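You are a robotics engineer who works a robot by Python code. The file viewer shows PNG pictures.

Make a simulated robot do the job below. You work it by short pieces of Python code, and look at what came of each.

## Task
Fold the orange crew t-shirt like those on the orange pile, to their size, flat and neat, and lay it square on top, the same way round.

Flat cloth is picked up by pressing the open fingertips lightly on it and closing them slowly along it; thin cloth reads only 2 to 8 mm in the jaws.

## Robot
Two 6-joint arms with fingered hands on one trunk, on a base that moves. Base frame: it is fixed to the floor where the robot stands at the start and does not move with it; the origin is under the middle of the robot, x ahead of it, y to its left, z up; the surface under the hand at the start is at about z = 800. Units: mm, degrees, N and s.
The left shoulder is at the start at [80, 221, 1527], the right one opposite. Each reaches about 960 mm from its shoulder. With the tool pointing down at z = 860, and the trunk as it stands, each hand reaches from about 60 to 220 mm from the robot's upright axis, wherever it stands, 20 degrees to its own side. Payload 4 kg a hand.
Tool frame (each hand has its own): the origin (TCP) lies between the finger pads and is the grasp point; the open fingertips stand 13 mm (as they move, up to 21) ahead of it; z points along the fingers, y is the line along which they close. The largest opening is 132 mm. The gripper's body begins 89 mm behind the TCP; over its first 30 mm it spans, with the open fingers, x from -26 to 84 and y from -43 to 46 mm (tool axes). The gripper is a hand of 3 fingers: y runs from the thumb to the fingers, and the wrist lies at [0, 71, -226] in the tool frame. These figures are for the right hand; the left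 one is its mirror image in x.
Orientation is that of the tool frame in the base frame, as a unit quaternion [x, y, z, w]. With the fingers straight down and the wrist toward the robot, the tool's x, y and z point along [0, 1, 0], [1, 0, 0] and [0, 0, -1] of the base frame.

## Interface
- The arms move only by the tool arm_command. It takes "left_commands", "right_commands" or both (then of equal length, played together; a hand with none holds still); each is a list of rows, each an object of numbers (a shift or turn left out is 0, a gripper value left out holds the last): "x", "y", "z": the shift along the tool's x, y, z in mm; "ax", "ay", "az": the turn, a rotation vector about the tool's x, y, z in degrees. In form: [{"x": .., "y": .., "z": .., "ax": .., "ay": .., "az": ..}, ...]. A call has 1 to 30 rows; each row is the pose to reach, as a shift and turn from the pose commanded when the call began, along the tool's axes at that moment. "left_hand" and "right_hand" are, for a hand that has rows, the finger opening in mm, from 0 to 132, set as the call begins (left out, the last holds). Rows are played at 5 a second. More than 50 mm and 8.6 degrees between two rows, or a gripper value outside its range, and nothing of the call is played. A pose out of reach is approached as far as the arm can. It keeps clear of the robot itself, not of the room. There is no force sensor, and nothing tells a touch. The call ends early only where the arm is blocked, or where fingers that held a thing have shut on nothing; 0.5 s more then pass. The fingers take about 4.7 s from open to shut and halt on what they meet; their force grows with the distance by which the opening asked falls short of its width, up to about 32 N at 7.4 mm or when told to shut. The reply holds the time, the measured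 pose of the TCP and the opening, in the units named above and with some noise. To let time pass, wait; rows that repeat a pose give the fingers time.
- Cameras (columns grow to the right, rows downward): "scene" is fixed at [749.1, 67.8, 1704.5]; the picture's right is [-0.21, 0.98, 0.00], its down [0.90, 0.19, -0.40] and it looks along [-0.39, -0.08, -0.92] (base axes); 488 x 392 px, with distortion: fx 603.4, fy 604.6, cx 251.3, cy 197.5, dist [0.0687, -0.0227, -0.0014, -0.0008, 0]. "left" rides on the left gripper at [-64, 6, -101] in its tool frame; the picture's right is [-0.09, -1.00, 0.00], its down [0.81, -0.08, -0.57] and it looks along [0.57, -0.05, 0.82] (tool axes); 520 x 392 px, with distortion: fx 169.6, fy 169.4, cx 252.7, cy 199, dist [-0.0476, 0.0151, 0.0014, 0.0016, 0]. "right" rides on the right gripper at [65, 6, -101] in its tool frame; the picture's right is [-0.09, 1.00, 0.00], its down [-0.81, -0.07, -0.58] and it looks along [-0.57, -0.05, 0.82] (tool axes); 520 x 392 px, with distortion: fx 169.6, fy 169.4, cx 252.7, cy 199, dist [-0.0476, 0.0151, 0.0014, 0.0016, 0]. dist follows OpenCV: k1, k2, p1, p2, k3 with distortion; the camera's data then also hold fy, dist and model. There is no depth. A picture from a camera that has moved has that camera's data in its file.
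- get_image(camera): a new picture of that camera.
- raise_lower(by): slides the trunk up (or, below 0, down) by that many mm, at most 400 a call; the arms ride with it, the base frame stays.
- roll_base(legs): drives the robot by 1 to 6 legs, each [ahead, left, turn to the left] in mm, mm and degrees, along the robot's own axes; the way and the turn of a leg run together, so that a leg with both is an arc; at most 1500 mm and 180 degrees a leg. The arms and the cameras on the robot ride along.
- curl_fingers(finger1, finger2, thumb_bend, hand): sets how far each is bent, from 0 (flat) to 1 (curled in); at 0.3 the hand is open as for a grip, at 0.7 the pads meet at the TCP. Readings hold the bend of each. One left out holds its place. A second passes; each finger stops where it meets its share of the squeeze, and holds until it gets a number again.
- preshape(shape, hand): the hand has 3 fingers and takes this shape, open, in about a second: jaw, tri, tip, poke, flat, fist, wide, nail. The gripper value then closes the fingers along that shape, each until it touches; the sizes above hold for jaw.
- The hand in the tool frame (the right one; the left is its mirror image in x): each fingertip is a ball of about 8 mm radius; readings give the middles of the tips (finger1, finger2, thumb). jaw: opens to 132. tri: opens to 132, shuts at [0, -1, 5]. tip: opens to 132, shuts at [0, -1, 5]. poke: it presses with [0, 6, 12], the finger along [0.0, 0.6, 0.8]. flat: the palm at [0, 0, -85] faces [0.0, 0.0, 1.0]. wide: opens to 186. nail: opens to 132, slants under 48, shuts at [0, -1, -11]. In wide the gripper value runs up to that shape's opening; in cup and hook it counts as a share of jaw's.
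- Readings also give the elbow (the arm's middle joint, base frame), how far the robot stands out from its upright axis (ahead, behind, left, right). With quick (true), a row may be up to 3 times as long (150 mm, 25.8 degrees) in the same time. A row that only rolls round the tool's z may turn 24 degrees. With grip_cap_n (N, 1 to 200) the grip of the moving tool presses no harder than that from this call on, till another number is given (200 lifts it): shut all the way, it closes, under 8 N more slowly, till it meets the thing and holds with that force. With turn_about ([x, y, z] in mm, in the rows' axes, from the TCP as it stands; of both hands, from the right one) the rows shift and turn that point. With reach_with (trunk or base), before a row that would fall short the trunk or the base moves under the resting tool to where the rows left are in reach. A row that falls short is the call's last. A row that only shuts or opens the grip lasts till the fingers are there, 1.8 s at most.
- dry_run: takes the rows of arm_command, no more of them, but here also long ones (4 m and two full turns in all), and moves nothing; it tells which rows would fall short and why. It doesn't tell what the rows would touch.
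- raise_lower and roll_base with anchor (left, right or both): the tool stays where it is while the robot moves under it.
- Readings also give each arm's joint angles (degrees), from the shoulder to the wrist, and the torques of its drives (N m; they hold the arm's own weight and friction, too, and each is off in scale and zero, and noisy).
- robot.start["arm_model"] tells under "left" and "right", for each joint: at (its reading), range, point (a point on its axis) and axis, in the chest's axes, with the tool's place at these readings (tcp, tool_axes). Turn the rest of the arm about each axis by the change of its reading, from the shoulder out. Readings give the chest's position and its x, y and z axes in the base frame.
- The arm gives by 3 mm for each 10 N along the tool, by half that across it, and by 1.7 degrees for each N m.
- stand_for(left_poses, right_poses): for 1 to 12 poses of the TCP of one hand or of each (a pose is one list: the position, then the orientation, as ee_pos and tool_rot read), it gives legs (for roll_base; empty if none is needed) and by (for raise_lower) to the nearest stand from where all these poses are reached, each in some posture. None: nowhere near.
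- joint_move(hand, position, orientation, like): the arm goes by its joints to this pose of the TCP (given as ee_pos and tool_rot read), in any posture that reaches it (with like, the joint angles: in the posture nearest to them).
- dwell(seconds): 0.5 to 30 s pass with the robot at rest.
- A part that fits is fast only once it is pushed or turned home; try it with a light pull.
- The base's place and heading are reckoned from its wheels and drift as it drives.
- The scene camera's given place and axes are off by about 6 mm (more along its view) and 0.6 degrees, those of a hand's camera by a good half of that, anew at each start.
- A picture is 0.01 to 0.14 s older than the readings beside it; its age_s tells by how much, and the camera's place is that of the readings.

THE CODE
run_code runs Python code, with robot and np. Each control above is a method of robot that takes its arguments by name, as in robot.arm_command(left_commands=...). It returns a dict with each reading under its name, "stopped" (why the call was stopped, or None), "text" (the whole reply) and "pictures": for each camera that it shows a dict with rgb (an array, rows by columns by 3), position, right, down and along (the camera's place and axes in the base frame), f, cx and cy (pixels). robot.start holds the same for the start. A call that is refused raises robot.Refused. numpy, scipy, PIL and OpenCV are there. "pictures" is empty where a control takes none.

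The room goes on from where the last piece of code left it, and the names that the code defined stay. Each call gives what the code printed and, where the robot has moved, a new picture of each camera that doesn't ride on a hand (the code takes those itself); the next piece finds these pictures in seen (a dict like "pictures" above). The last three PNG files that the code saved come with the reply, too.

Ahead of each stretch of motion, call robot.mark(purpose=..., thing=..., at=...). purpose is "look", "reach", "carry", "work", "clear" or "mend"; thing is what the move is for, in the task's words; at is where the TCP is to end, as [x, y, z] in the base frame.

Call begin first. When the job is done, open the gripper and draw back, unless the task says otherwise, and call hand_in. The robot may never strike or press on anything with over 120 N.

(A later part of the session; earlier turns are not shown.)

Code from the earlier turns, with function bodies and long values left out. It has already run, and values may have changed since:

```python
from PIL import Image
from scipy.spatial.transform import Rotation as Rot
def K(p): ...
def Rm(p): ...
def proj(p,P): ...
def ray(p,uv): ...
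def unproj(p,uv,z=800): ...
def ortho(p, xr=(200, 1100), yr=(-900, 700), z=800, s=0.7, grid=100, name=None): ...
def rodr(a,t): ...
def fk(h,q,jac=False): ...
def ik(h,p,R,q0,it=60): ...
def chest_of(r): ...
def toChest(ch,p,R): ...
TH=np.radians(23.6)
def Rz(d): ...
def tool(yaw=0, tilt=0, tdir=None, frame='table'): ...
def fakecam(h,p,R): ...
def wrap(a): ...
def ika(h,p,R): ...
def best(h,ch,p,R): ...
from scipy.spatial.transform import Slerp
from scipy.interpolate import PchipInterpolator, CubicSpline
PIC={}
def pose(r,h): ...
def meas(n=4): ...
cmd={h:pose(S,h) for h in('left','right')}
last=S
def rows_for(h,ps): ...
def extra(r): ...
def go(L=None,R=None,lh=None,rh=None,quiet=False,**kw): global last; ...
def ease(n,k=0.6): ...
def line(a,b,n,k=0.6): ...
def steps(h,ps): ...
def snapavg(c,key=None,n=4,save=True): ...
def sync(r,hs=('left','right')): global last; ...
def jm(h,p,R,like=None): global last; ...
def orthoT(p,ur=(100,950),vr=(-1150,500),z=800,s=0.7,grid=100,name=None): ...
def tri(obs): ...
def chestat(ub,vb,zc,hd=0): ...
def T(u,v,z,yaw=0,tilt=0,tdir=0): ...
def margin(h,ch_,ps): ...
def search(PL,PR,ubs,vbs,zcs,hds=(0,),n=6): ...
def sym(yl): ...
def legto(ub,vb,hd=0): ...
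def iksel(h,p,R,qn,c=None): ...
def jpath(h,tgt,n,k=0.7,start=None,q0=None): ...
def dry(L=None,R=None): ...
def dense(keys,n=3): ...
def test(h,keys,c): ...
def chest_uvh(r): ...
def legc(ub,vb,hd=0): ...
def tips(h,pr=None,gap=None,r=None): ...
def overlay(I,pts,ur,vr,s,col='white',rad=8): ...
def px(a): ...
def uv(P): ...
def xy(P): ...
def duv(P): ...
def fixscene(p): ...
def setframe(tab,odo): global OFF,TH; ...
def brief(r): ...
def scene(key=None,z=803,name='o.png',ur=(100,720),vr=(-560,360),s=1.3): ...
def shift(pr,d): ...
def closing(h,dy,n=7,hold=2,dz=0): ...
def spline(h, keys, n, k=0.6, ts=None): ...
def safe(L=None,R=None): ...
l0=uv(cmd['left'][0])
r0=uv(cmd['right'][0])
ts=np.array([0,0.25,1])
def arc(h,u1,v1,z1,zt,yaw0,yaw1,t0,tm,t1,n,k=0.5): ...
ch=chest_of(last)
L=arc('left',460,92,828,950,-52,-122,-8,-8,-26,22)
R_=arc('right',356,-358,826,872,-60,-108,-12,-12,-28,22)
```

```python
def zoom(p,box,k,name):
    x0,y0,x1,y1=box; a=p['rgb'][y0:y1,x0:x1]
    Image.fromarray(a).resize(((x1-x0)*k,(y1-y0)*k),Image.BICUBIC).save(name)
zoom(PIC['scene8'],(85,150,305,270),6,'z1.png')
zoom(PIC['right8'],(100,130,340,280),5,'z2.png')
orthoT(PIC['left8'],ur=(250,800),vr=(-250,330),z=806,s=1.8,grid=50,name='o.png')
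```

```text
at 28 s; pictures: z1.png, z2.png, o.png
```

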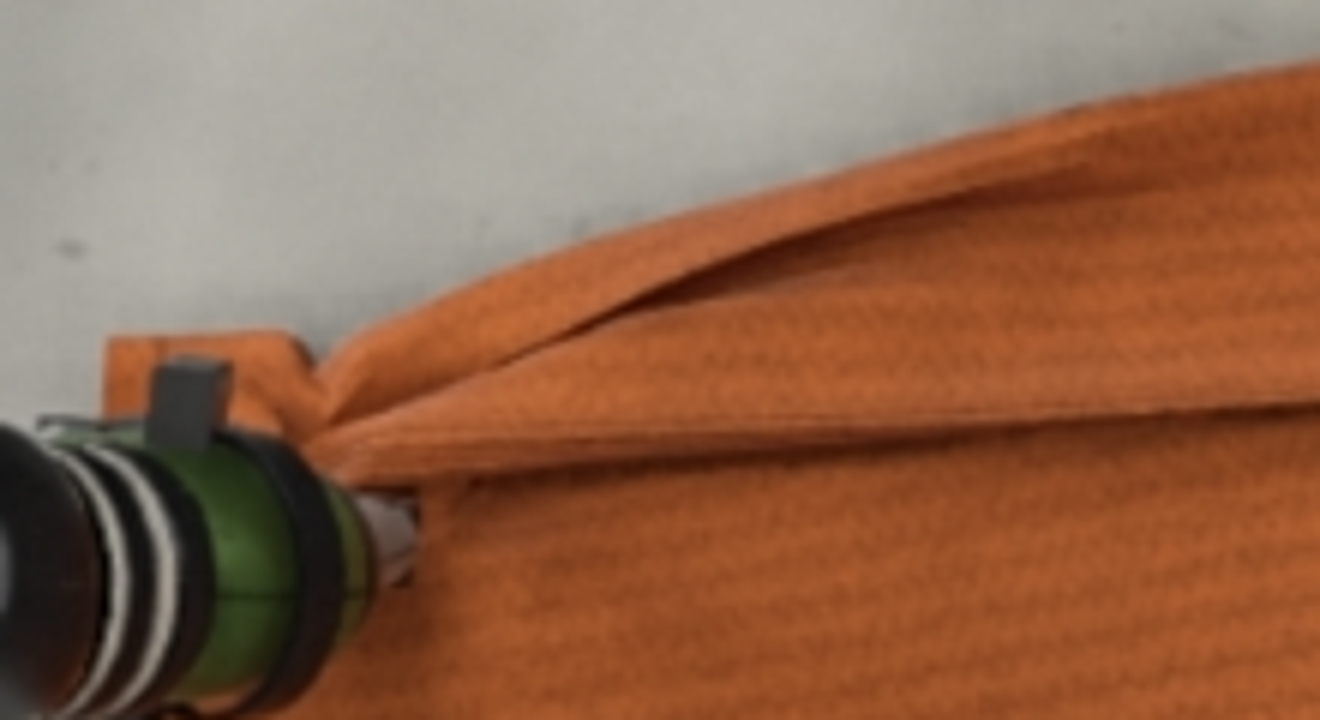

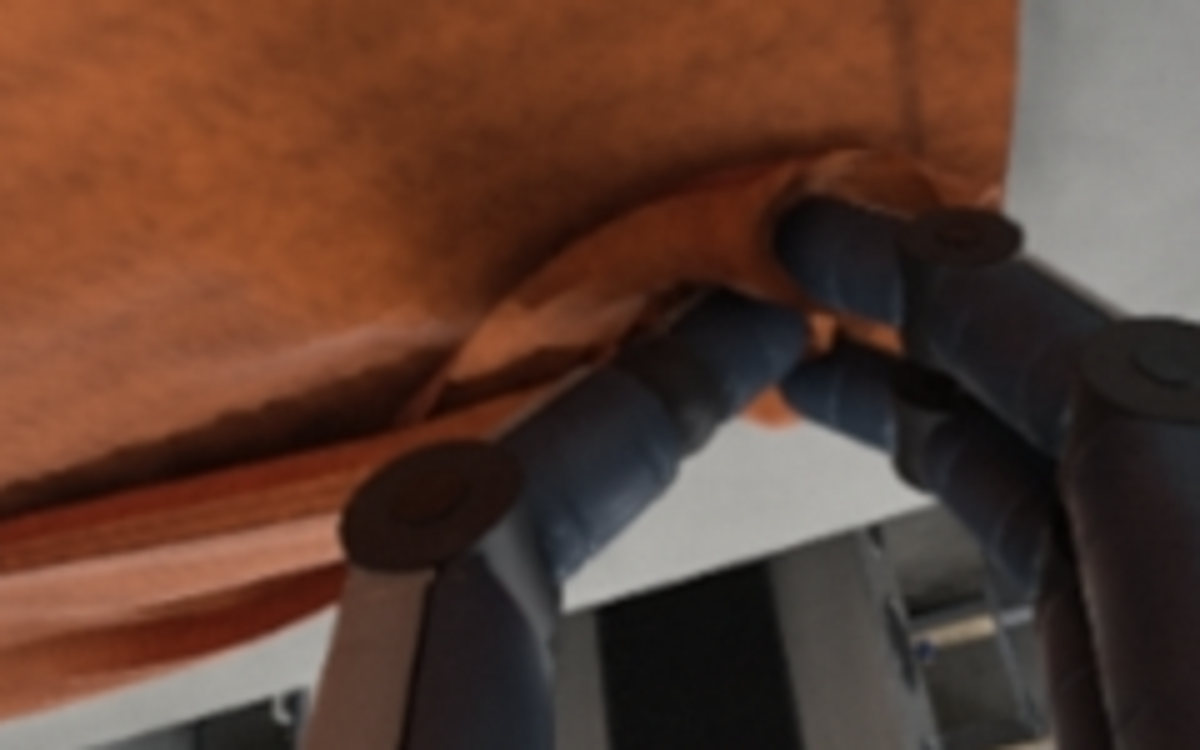

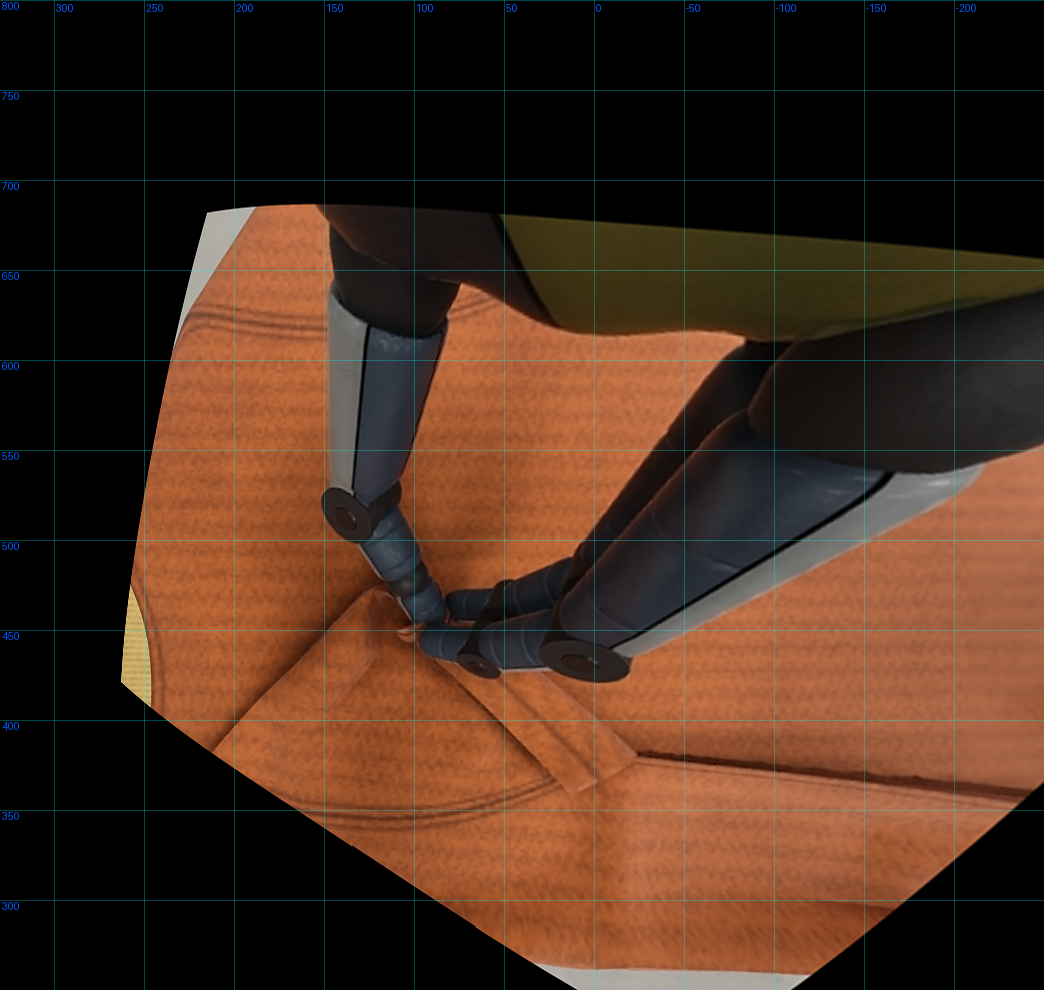

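```python
def mv(pr,du=0,dv=0,dz=0): return (pr[0]+Rz(np.degrees(TH))@np.array([du,dv,dz],float),pr[1])
l,rr=cmd['left'],cmd['right']
ts=np.array([0,0.55,0.75,1])
L=spline('left',[mv(l,6,12,1),mv(l,22,16,14),T(500,104,895,-122,-12)],16,k=0.2,ts=ts)
R_=spline('right',[mv(rr,2,-18,1),mv(rr,12,-24,14),T(395,-384,895,-108,-12)],16,k=0.2,ts=ts)
if safe(L,R_):
    robot.mark(purpose='clear',thing='orange crew t-shirt, near side',at=R_[-1][0].tolist())
    r=go(L,R_,lh=46,rh=46)
    a=snapavg('left','left9'); b=snapavg('right','right9'); scene('scene9')
```

```text
dry True [(15.3, 3.5), (16.9, 4.0)] 
t 31.5 stopped None chest [  13.9 -157.8 1527.1] -0.819134109639974
  left uvz [499.5 103.5 896.3] err [-0.5 -0.5  1.3] 0.2deg gap 45.6 tips [[-11.6, 31.6, 5.4], [11.8, 31.5, 5.3], [-0.2, -32.3, 3.6]] q [-1.8, 5.1, 0.0, 86.0, -33.9, -82.2, -120.9] tq [-0.72, 10.66, 0.52, 7.39, -0.37, 0.05, 0.07]
  right uvz [ 395.6 -384.   894.9] err [ 0.6 -0.  -0.1] 0.3deg gap 45.6 tips [[12.4, 31.0, 4.8], [-12.0, 30.5, 4.9], [0.0, -32.9, 4.0]] q [11.2, -6.3, 0.0, 97.8, 37.3, -96.6, 102.8] tq [-0.22, 7.23, -1.83, 7.44, 0.01, -0.59, 0.13]
["left joints allow a turn about the tool's z of: [40.0, -60.0]", "right joints allow a turn about the tool's z of: [60.0, -30.0]"]
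at 32 s; pictures: scene, left.png, right.png, o.png
```

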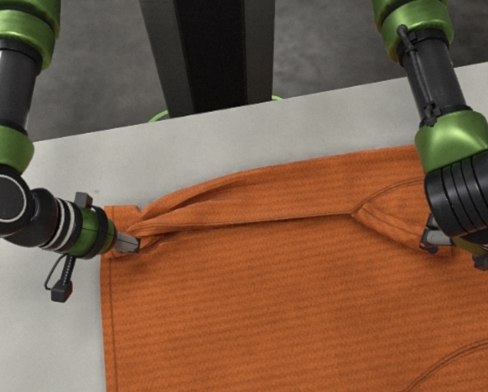

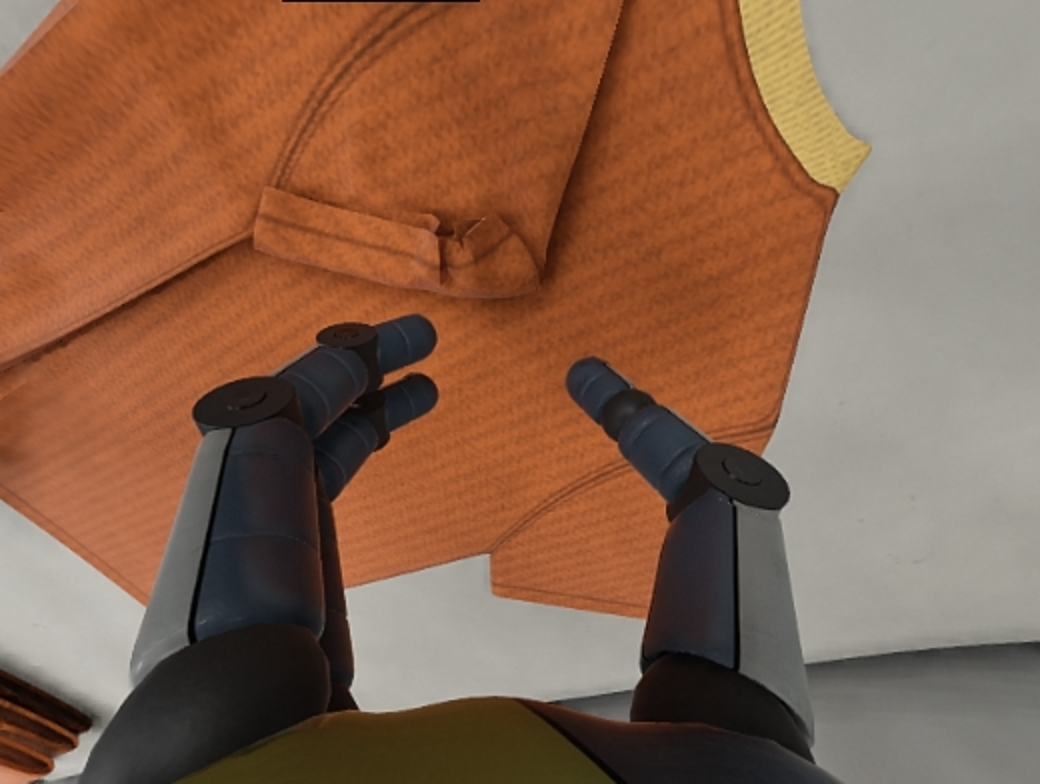

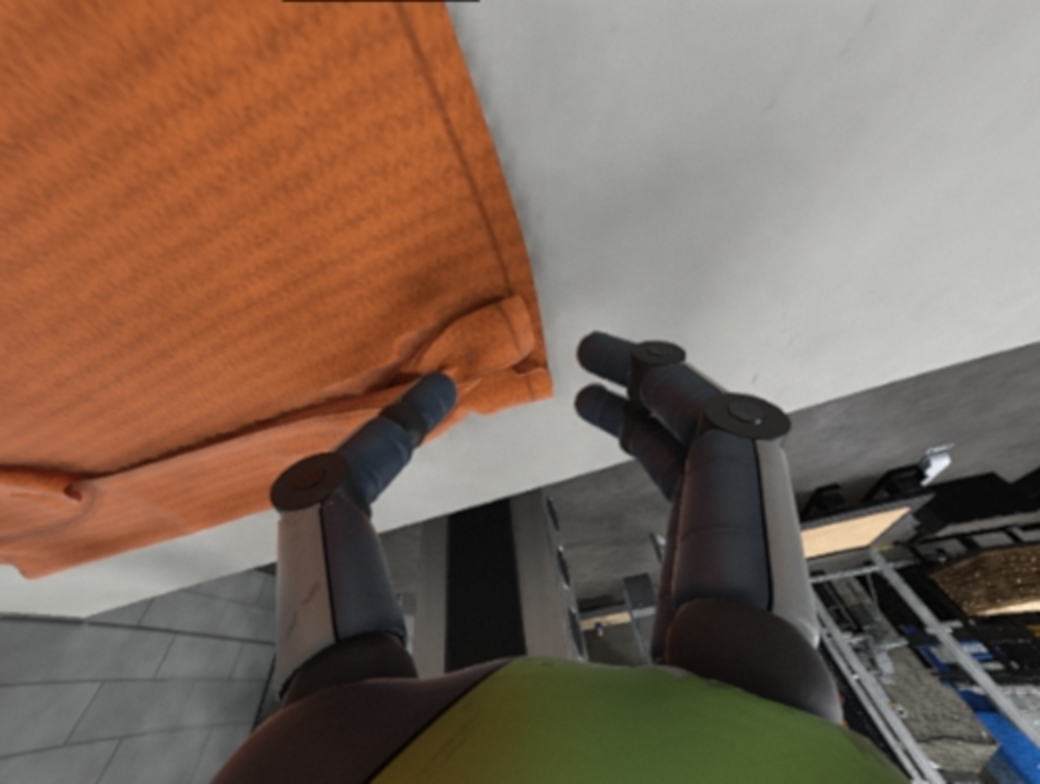

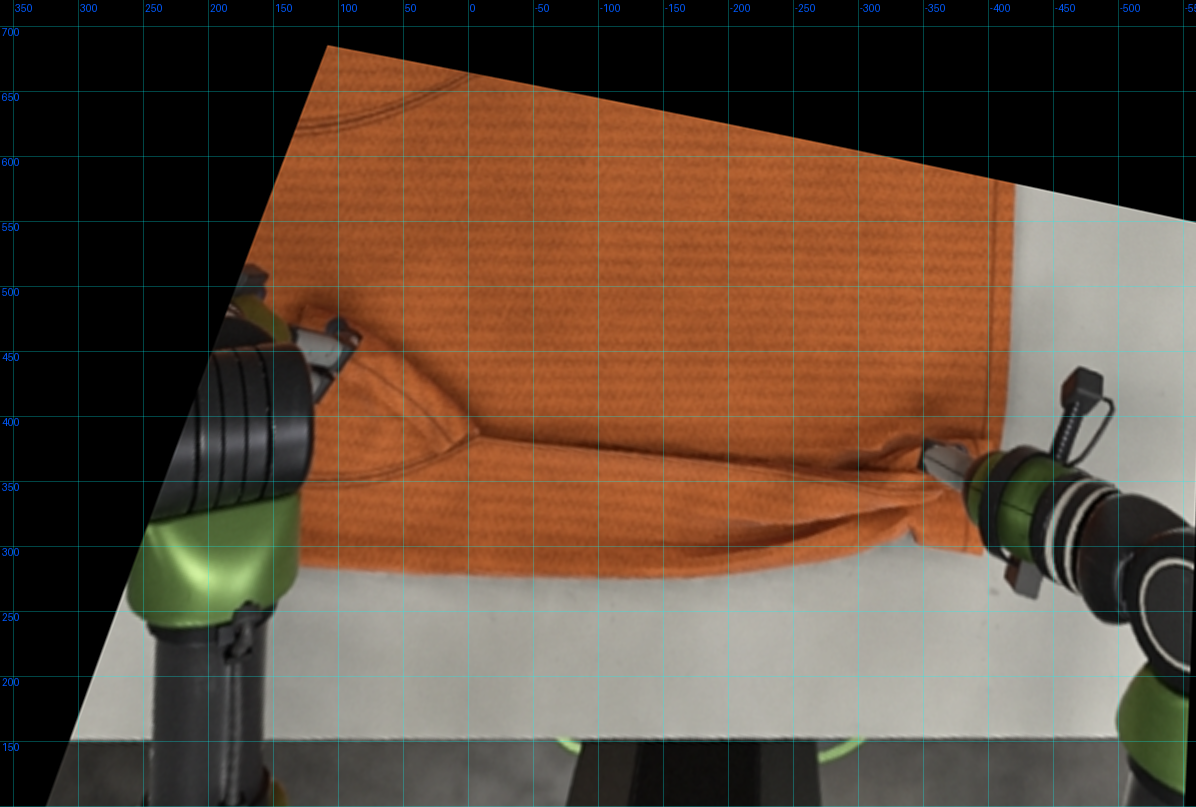

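```python
zoom(PIC['scene9'],(85,170,245,280),7,'z1.png')
zoom(PIC['right9'],(130,125,300,235),7,'z2.png')
orthoT(PIC['left9'],ur=(300,600),vr=(-80,300),z=810,s=3,grid=50,name='o.png')
```

```text
at 32 s; pictures: z1.png, z2.png, o.png
```

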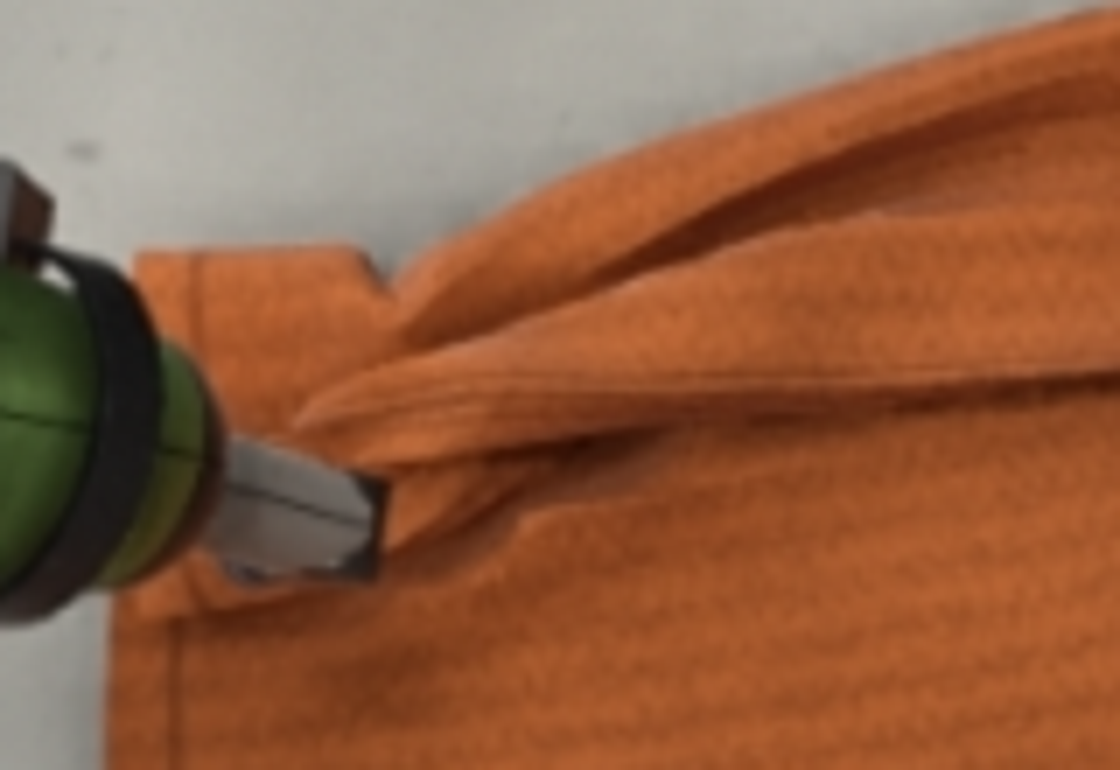

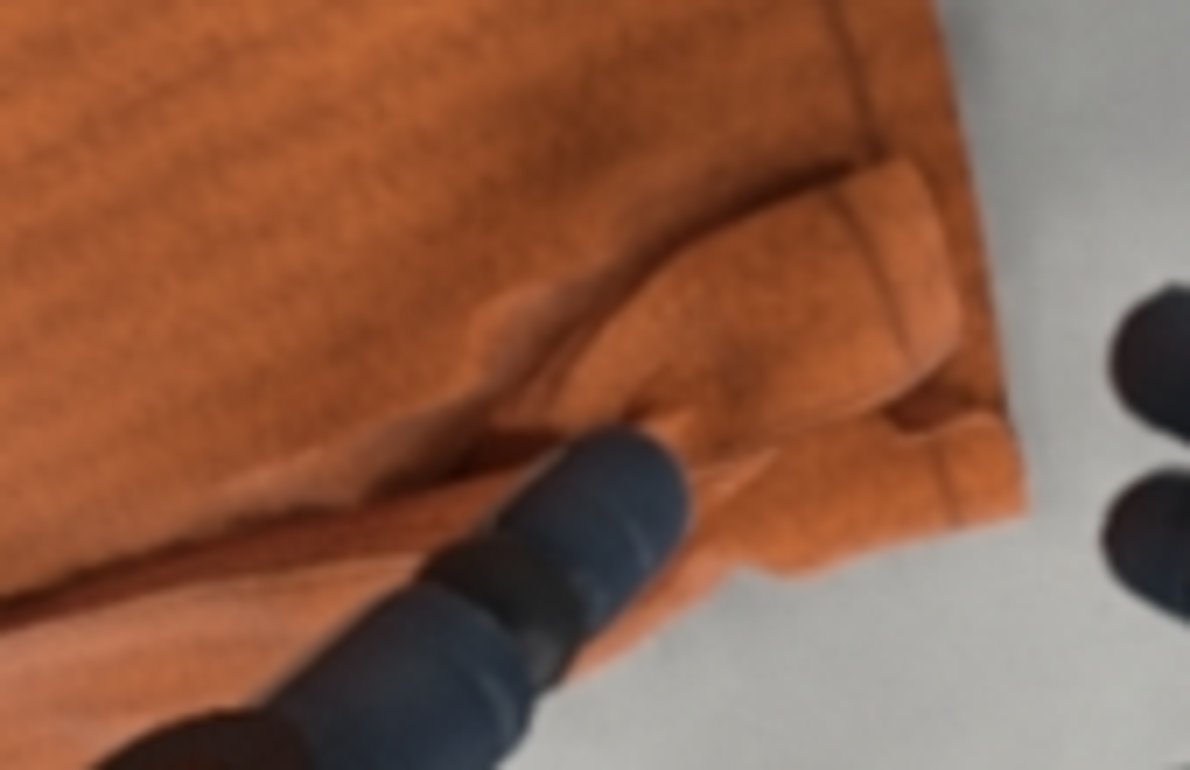

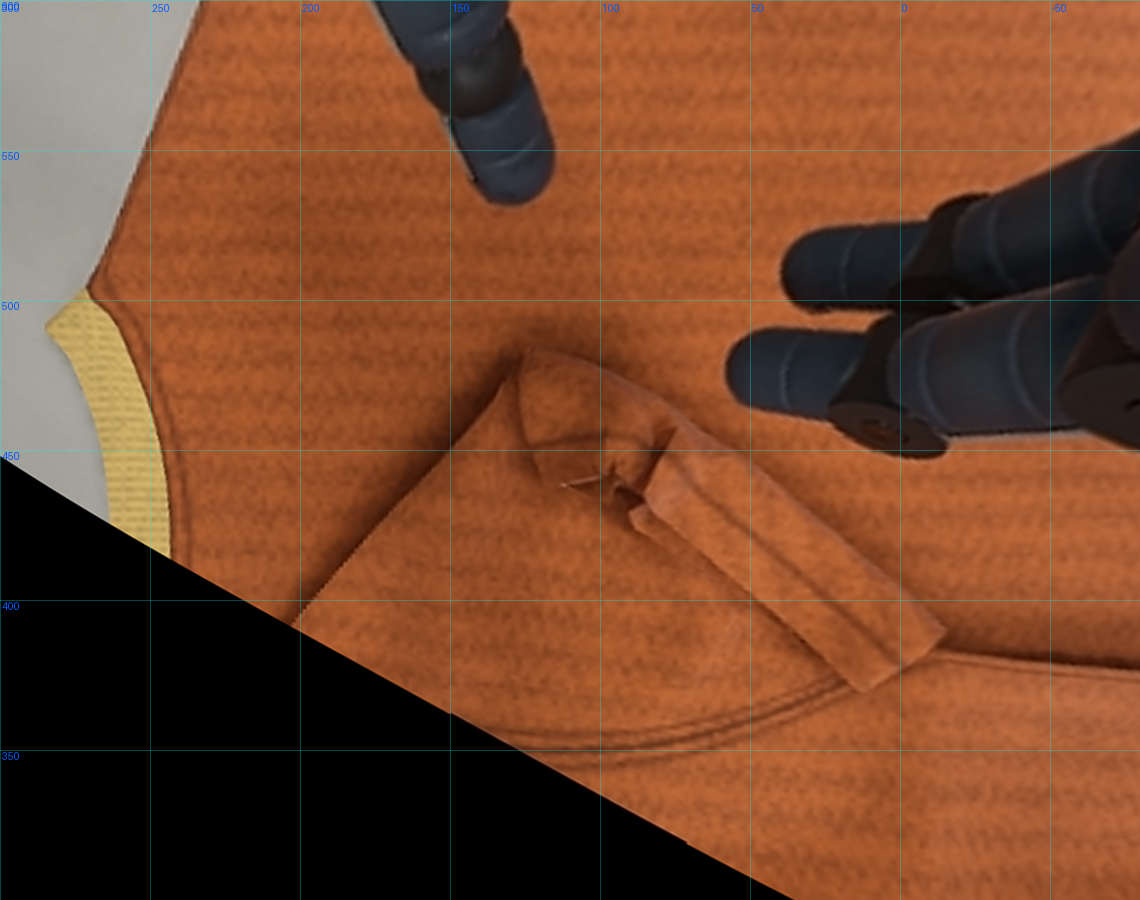

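```python
def sp_pose(pin,yaw,gap,zb,dz=3.5,who='thumb'):
    # the pinning tip(s) at pin with their underside at zb; the stroking tip(s) dz higher
    span=gap+17; th=np.degrees(np.arcsin(dz/span))
    if who=='thumb': R=tool(yaw,th,yaw); c=np.array([0,-(gap/2+9),4.])
    else: R=tool(yaw,-th,yaw); c=np.array([0,gap/2+8,5.])
    return xy([pin[0],pin[1],zb+8])-R@c,R
ch=chest_of(last)
pinL=(396,80); pinR=(312,-366)
a=sp_pose(pinL,-38,13,805); b=sp_pose(pinR,-10,13,805)
ts=np.array([0,0.72,1])
L=spline('left',[mv(a,0,0,32),a],20,ts=ts,k=0.4); R_=spline('right',[mv(b,0,0,32),b],20,ts=ts,k=0.4)
print(margin('left',ch,L),margin('right',ch,R_))
L2=[sp_pose(pinL,-38,g,805) for g in (13,50,100)]; R2=[sp_pose(pinR,-10,g,805) for g in (13,50,110)]
print(margin('left',ch,L2),margin('right',ch,R2))
if safe(L,R_):
    robot.mark(purpose='mend',thing='orange crew t-shirt, turned-back cuff and hem corner',at=b[0].tolist())
    r=go(L,R_,lh=13,rh=13)
    snapavg('left','left10'); snapavg('right','right10'); scene('scene10')
```

```text
3.2465470408951376 -3.054456186728501
4.578303409120537 -1.5249374798902977
dry False [(10.2, 7.1), (7.6, 8.3)] right hand would fall short: row 10, 11, 12, 13, 14, 15 (row 10: joint 5 at its end (1 is at the shoulder); short by 4.0 mm and 8.0 degrees; another posture of the arm reaches the last pose; with reach_with the robot looks for a place from which the rows are in reach)
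left fingertips at the last pose, as now bent (base frame): [[360.0, 196.0, 818.0], [366.0, 219.0, 818.0], [302.0, 222.0, 812.0]]
right fingertips at the last pose, as now bent (base frame): [[468.0, -198.0, 817.0], [474.0, -222.0, 817.0], [411.0, -226.0, 811.0]]
at 32 s; pictures: scene
```

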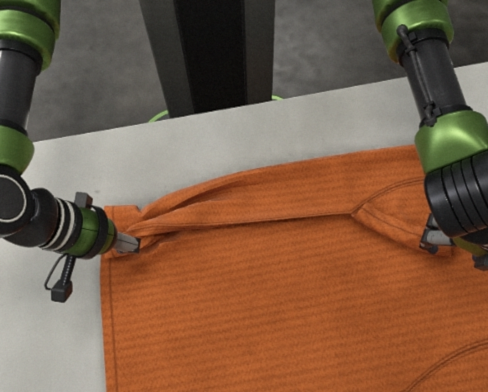

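```python
pinR=(312,-370); yR=-178
b=sp_pose(pinR,yR,13,805,who='fingers')
R_=spline('right',[mv(b,0,0,32),b],20,ts=ts,k=0.4)
R2=[sp_pose(pinR,yR,g,805,who='fingers') for g in (13,50,110)]
print([best('right',ch,*p) for p in R2])
if safe(L,R_):
    robot.mark(purpose='mend',thing='orange crew t-shirt, turned-back cuff and hem corner',at=b[0].tolist())
    r=go(L,R_,lh=13,rh=13)
    snapavg('left','left10'); snapavg('right','right10'); scene('scene10')
```

```text
[(513, -6, [-4, -32, 0, 102, -2, -23, -178]), (518, -7, [-4, -27, 0, 100, -1, -30, -179]), (529, -7, [-3, -23, 0, 98, -1, -33, -179])]
dry False [(10.2, 7.1), (7.6, 6.0)] right hand would fall short: row 15, 16, 17, 18, 19, 20 (row 15: joint 6 at its end (1 is at the shoulder); short by 6.0 mm and 2.0 degrees; no clear posture reaches the last pose from here; it does with the base 100.0 mm ahead and 0.0 to the left; it does with the tool turned by [7.0, -13.0, 0.0] degrees about the base axes; with reach_with the robot looks for a place from which the rows are in reach)
left fingertips at the last pose, as now bent (base frame): [[360.0, 196.0, 818.0], [366.0, 219.0, 818.0], [302.0, 222.0, 812.0]]
right fingertips at the last pose, as now bent (base frame): [[419.0, -243.0, 811.0], [408.0, -222.0, 811.0], [470.0, -205.0, 819.0]]
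at 32 s; pictures: scene
```

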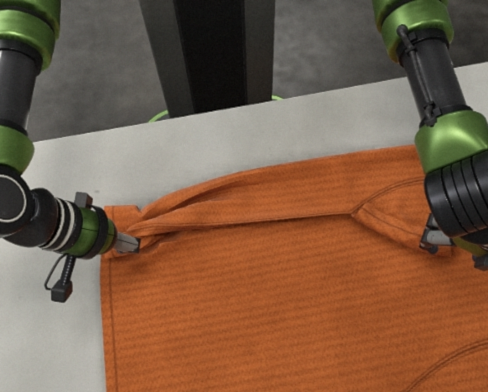

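```python
pinR=(313,-361)
for yR in (-18,-22,-26,-30):
    b=sp_pose(pinR,yR,13,805); pre=(mv(b,0,0,32)[0],tool(yR-8,14,0))
    R_=spline('right',[pre,b],20,ts=ts,k=0.4)
    R2=[sp_pose(pinR,yR,g,805) for g in (13,30,50,80,105)]
    print(yR,round(margin('right',ch,R_),1),round(margin('right',ch,R2),1),steps('right',R_), 'short' in robot.dry_run(right_commands=rows_for('right',R_+R2))['text'])
```

```text
-18 4.3 -0.7 (np.float64(7.6), np.float64(7.1)) False
-22 4.9 -0.2 (np.float64(7.6), np.float64(6.8)) False
-26 5.7 0.3 (np.float64(7.6), np.float64(6.5)) False
-30 6.5 0.9 (np.float64(7.6), np.float64(6.2)) False
at 32 s; pictures: scene
```

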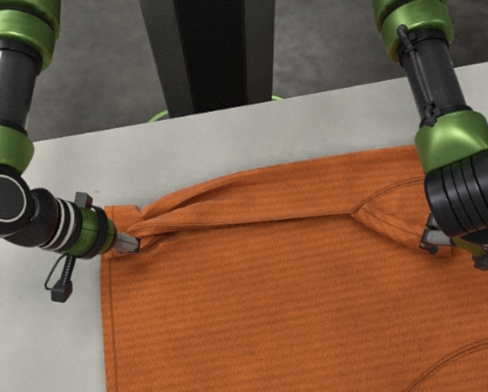

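```python
yR=-18; pinR=(313,-362)
b=sp_pose(pinR,yR,13,805); pre=(mv(b,0,0,32)[0],tool(yR-8,14,0))
R_=spline('right',[pre,b],20,ts=ts,k=0.4)
if safe(L,R_):
    robot.mark(purpose='mend',thing='orange crew t-shirt, turned-back cuff and hem corner',at=b[0].tolist())
    r=go(L,R_,lh=13,rh=13)
    snapavg('left','left10'); snapavg('right','right10'); scene('scene10')
```

```text
dry True [(10.2, 7.1), (7.6, 7.1)] 
t 36.1 stopped None chest [  13.  -157.6 1527.2] -0.813884791070002
  left uvz [407.5  70.  820.1] err [-0.3 -0.9  1.3] 0.3deg gap 12.5 tips [[-11.7, 15.1, 5.7], [11.4, 14.8, 5.2], [-0.6, -14.9, 4.0]] q [-2.2, -3.3, 0.0, 83.2, -19.0, -107.0, -36.1] tq [-0.37, 7.01, 0.3, 6.05, -0.08, -0.15, 0.02]
  right uvz [ 327.8 -366.8  819.4] err [ 0.6 -0.2  0.6] 0.2deg gap 12.9 tips [[11.9, 14.2, 4.9], [-11.9, 13.3, 5.0], [0.0, -14.8, 4.9]] q [-0.6, -13.1, 0.0, 92.3, 10.4, -111.0, 18.7] tq [0.34, 3.97, -1.75, 6.21, -0.34, -0.76, 0.07]
["left joints allow a turn about the tool's z of: [130.0, -220.0]", "right joints allow a turn about the tool's z of: [140.0, -190.0]"]
at 36 s; pictures: scene, left.png, right.png, o.png
```

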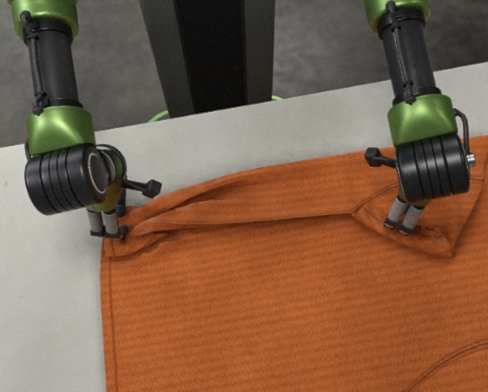

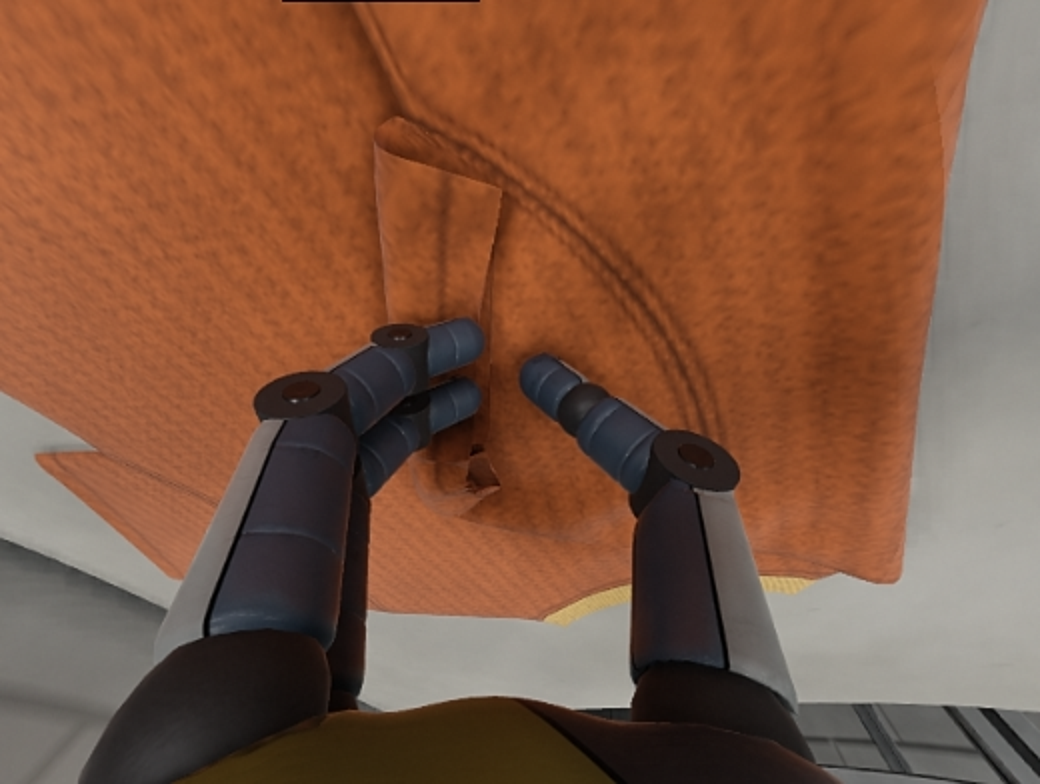

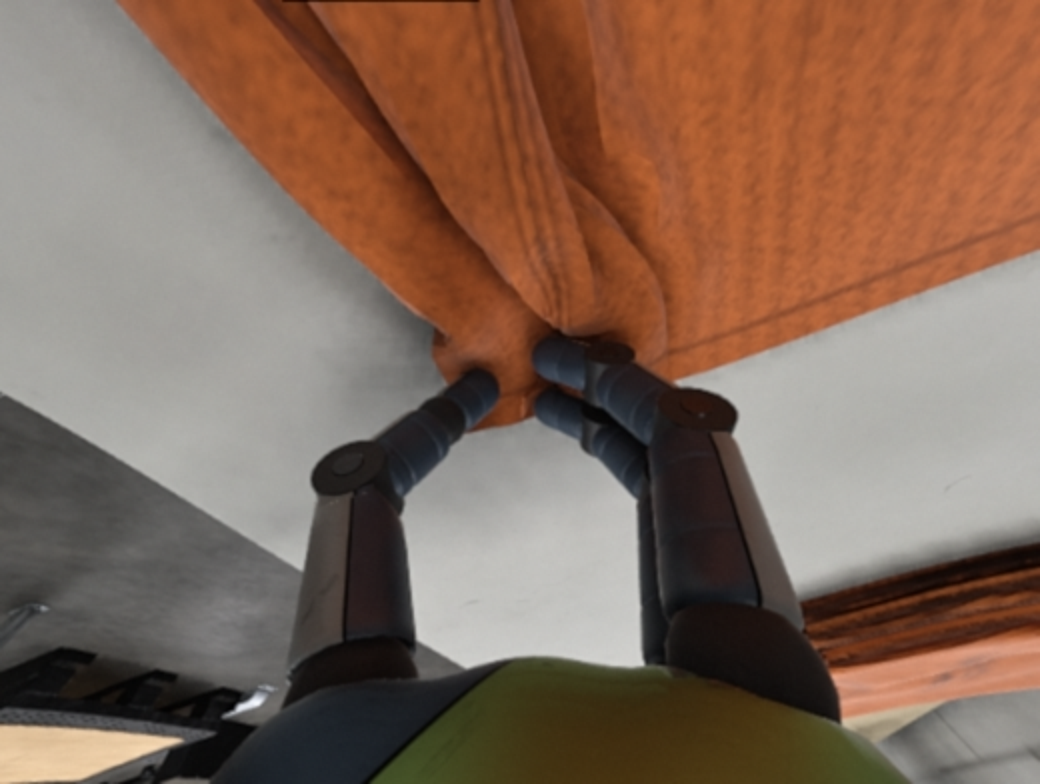

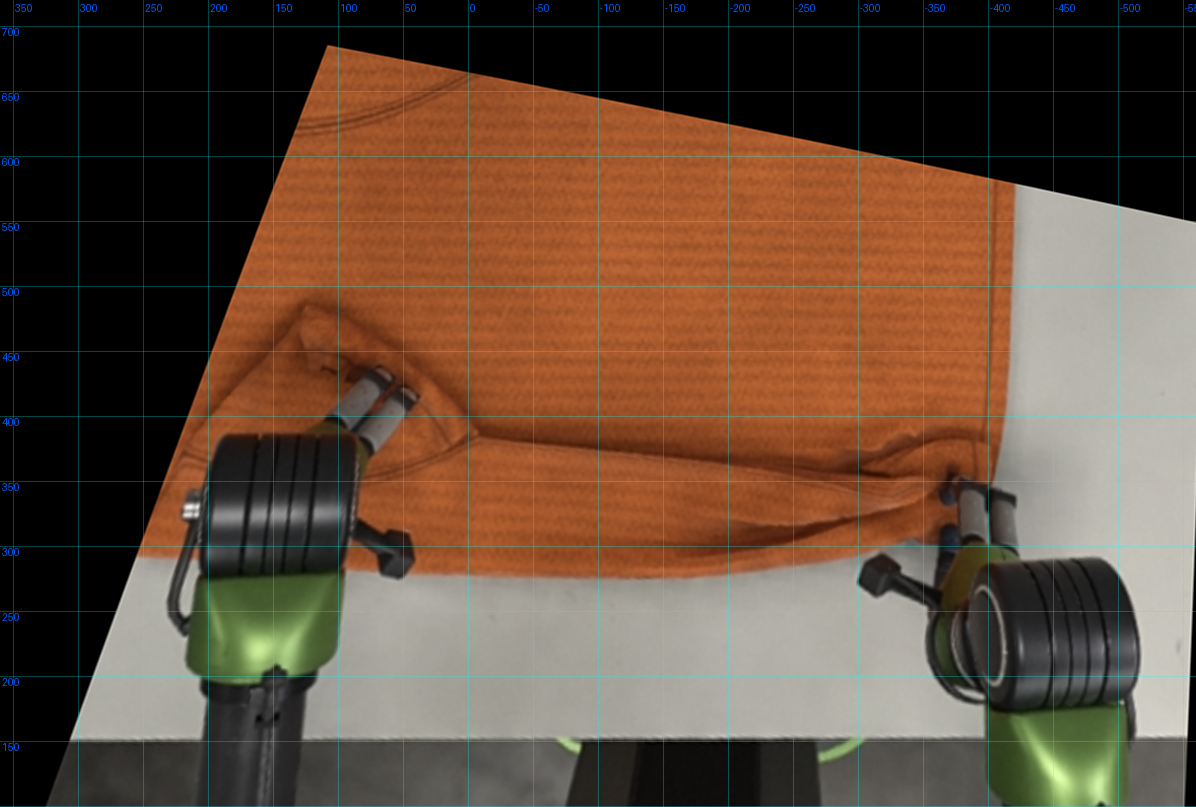

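```python
def stroke(pin,yaw,g0,g1,n,zb=804.3,who='thumb',dz=3.5):
    return [sp_pose(pin,yaw,min(g1,g0+5.6*(i+1)),zb,who=who,dz=dz) for i in range(n)]
L=stroke(pinL,-38,13,102,16,dz=3); R_=stroke(pinR,yR,13,102,16,dz=3)
if safe(L,R_):
    robot.mark(purpose='mend',thing='orange crew t-shirt, stroke out cuff and hem corner',at=R_[-1][0].tolist())
    r=go(L,R_,lh=102,rh=102)
    snapavg('left','left11'); snapavg('right','right11'); scene('scene11')
```

```text
dry True [(3.1, 1.9), (3.1, 1.9)] 
t 40.1 stopped None chest [  13.6 -157.5 1527.1] -0.819134109639974
  left uvz [442.5  42.4 818.8] err [-0.6 -0.7  1. ] 0.3deg gap 101.8 tips [[-11.7, 59.2, 5.3], [11.6, 58.7, 4.7], [-0.4, -59.6, 3.8]] q [-7.7, 5.8, 0.0, 71.8, -19.1, -110.9, -30.9] tq [-0.33, 9.59, 0.19, 6.38, -0.14, -0.27, 0.07]
  right uvz [ 370.4 -380.1  817. ] err [ 0.4  0.4 -0.8] 0.3deg gap 102.2 tips [[12.2, 60.2, 5.2], [-11.6, 58.7, 7.0], [-0.1, -61.2, 3.7]] q [2.5, -3.5, 0.0, 81.9, 9.9, -115.6, 15.9] tq [0.7, 6.94, -1.98, 6.31, -0.44, -0.3, 0.07]
["left joints allow a turn about the tool's z of: [140.0, -210.0]", "right joints allow a turn about the tool's z of: [150.0, 0.0]"]
at 40 s; pictures: scene, left.png, right.png, o.png
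```

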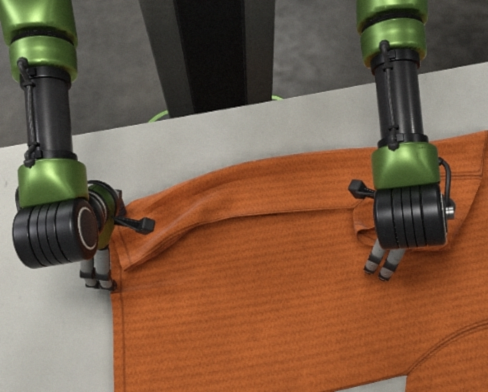

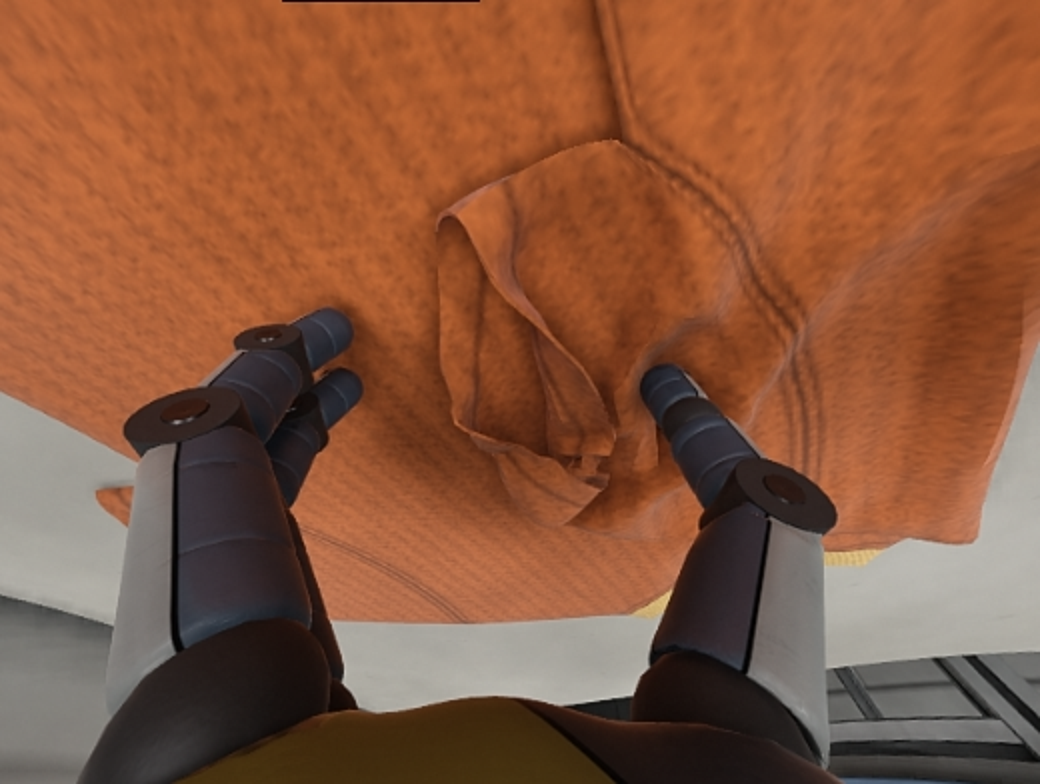

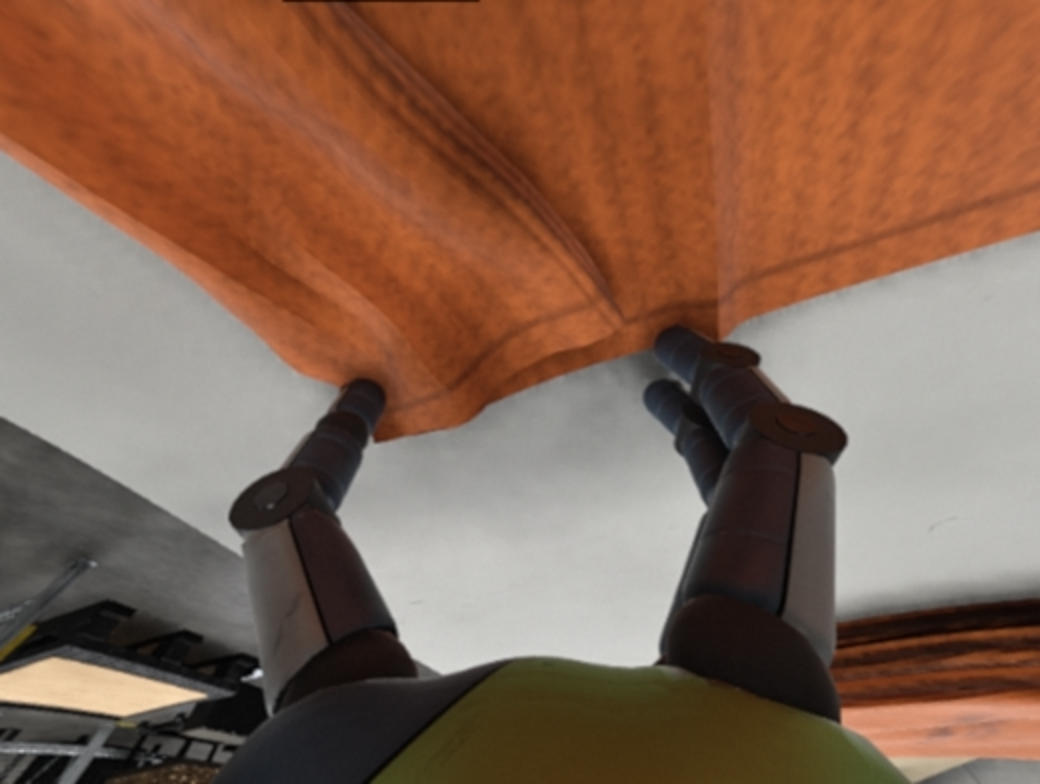

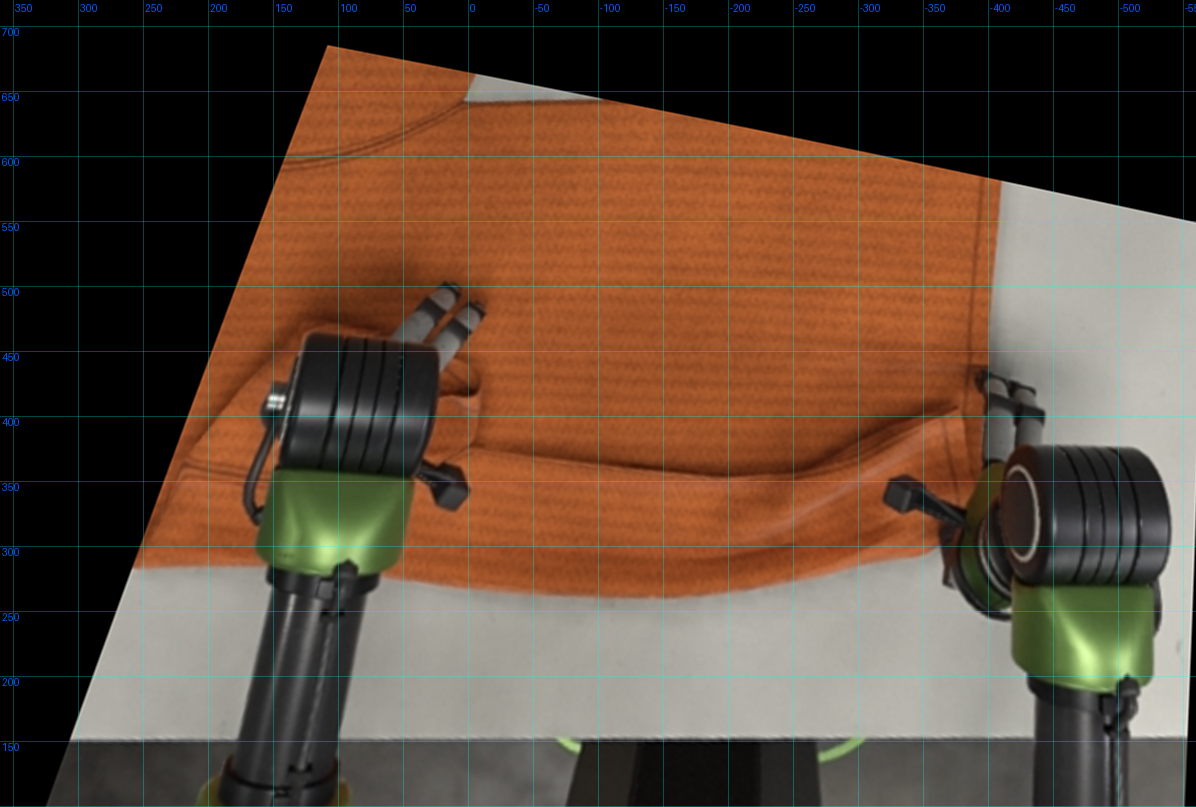

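```python
l,rr=cmd['left'],cmd['right']; a=uv(l[0]); b=uv(rr[0])
ts=np.array([0,0.3,1])
L=spline('left',[T(a[0],a[1],842,-42,6,-20),T(a[0]+40,a[1]+60,925,-90,8)],12,ts=ts,k=0.5)
R_=spline('right',[T(b[0],b[1],840,-24,10,-10),T(b[0]+70,b[1]-30,915,-75,12)],12,ts=ts,k=0.5)
print(margin('left',ch,L),margin('right',ch,R_))
if safe(L,R_):
    robot.mark(purpose='clear',thing='orange crew t-shirt, near side',at=R_[-1][0].tolist())
    r=go(L,R_)
    snapavg('left','left12'); snapavg('right','right12'); scene('scene12')
```

```text
4.622991995362099 -0.005220453883268306
dry True [(17.1, 7.1), (16.9, 7.6)] 
t 43.1 stopped None chest [  13.8 -157.8 1527.1] -0.819134109639974
  left uvz [482.8 102.9 926.3] err [-0.4 -0.3  1.3] 0.1deg gap 101.5 tips [[-11.7, 59.2, 5.3], [11.6, 58.7, 4.7], [-0.4, -59.6, 3.8]] q [-3.9, -3.9, 0.0, 100.3, -40.5, -91.6, -85.4] tq [-0.5, 7.77, 0.23, 7.57, -0.53, 0.23, 0.15]
  right uvz [ 440.3 -410.8  915.3] err [ 0.4 -0.3  0.3] 0.1deg gap 103.4 tips [[12.2, 60.2, 5.2], [-11.6, 58.7, 7.0], [0.5, -60.0, 4.5]] q [16.3, -7.0, 0.0, 101.7, 37.6, -104.3, 60.0] tq [0.35, 6.39, -1.88, 7.95, 0.01, -0.38, -0.02]
["left joints allow a turn about the tool's z of: [70.0, -40.0]", "right joints allow a turn about the tool's z of: [100.0, -20.0]"]
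at 43 s; pictures: scene, left.png, right.png, o.png
```

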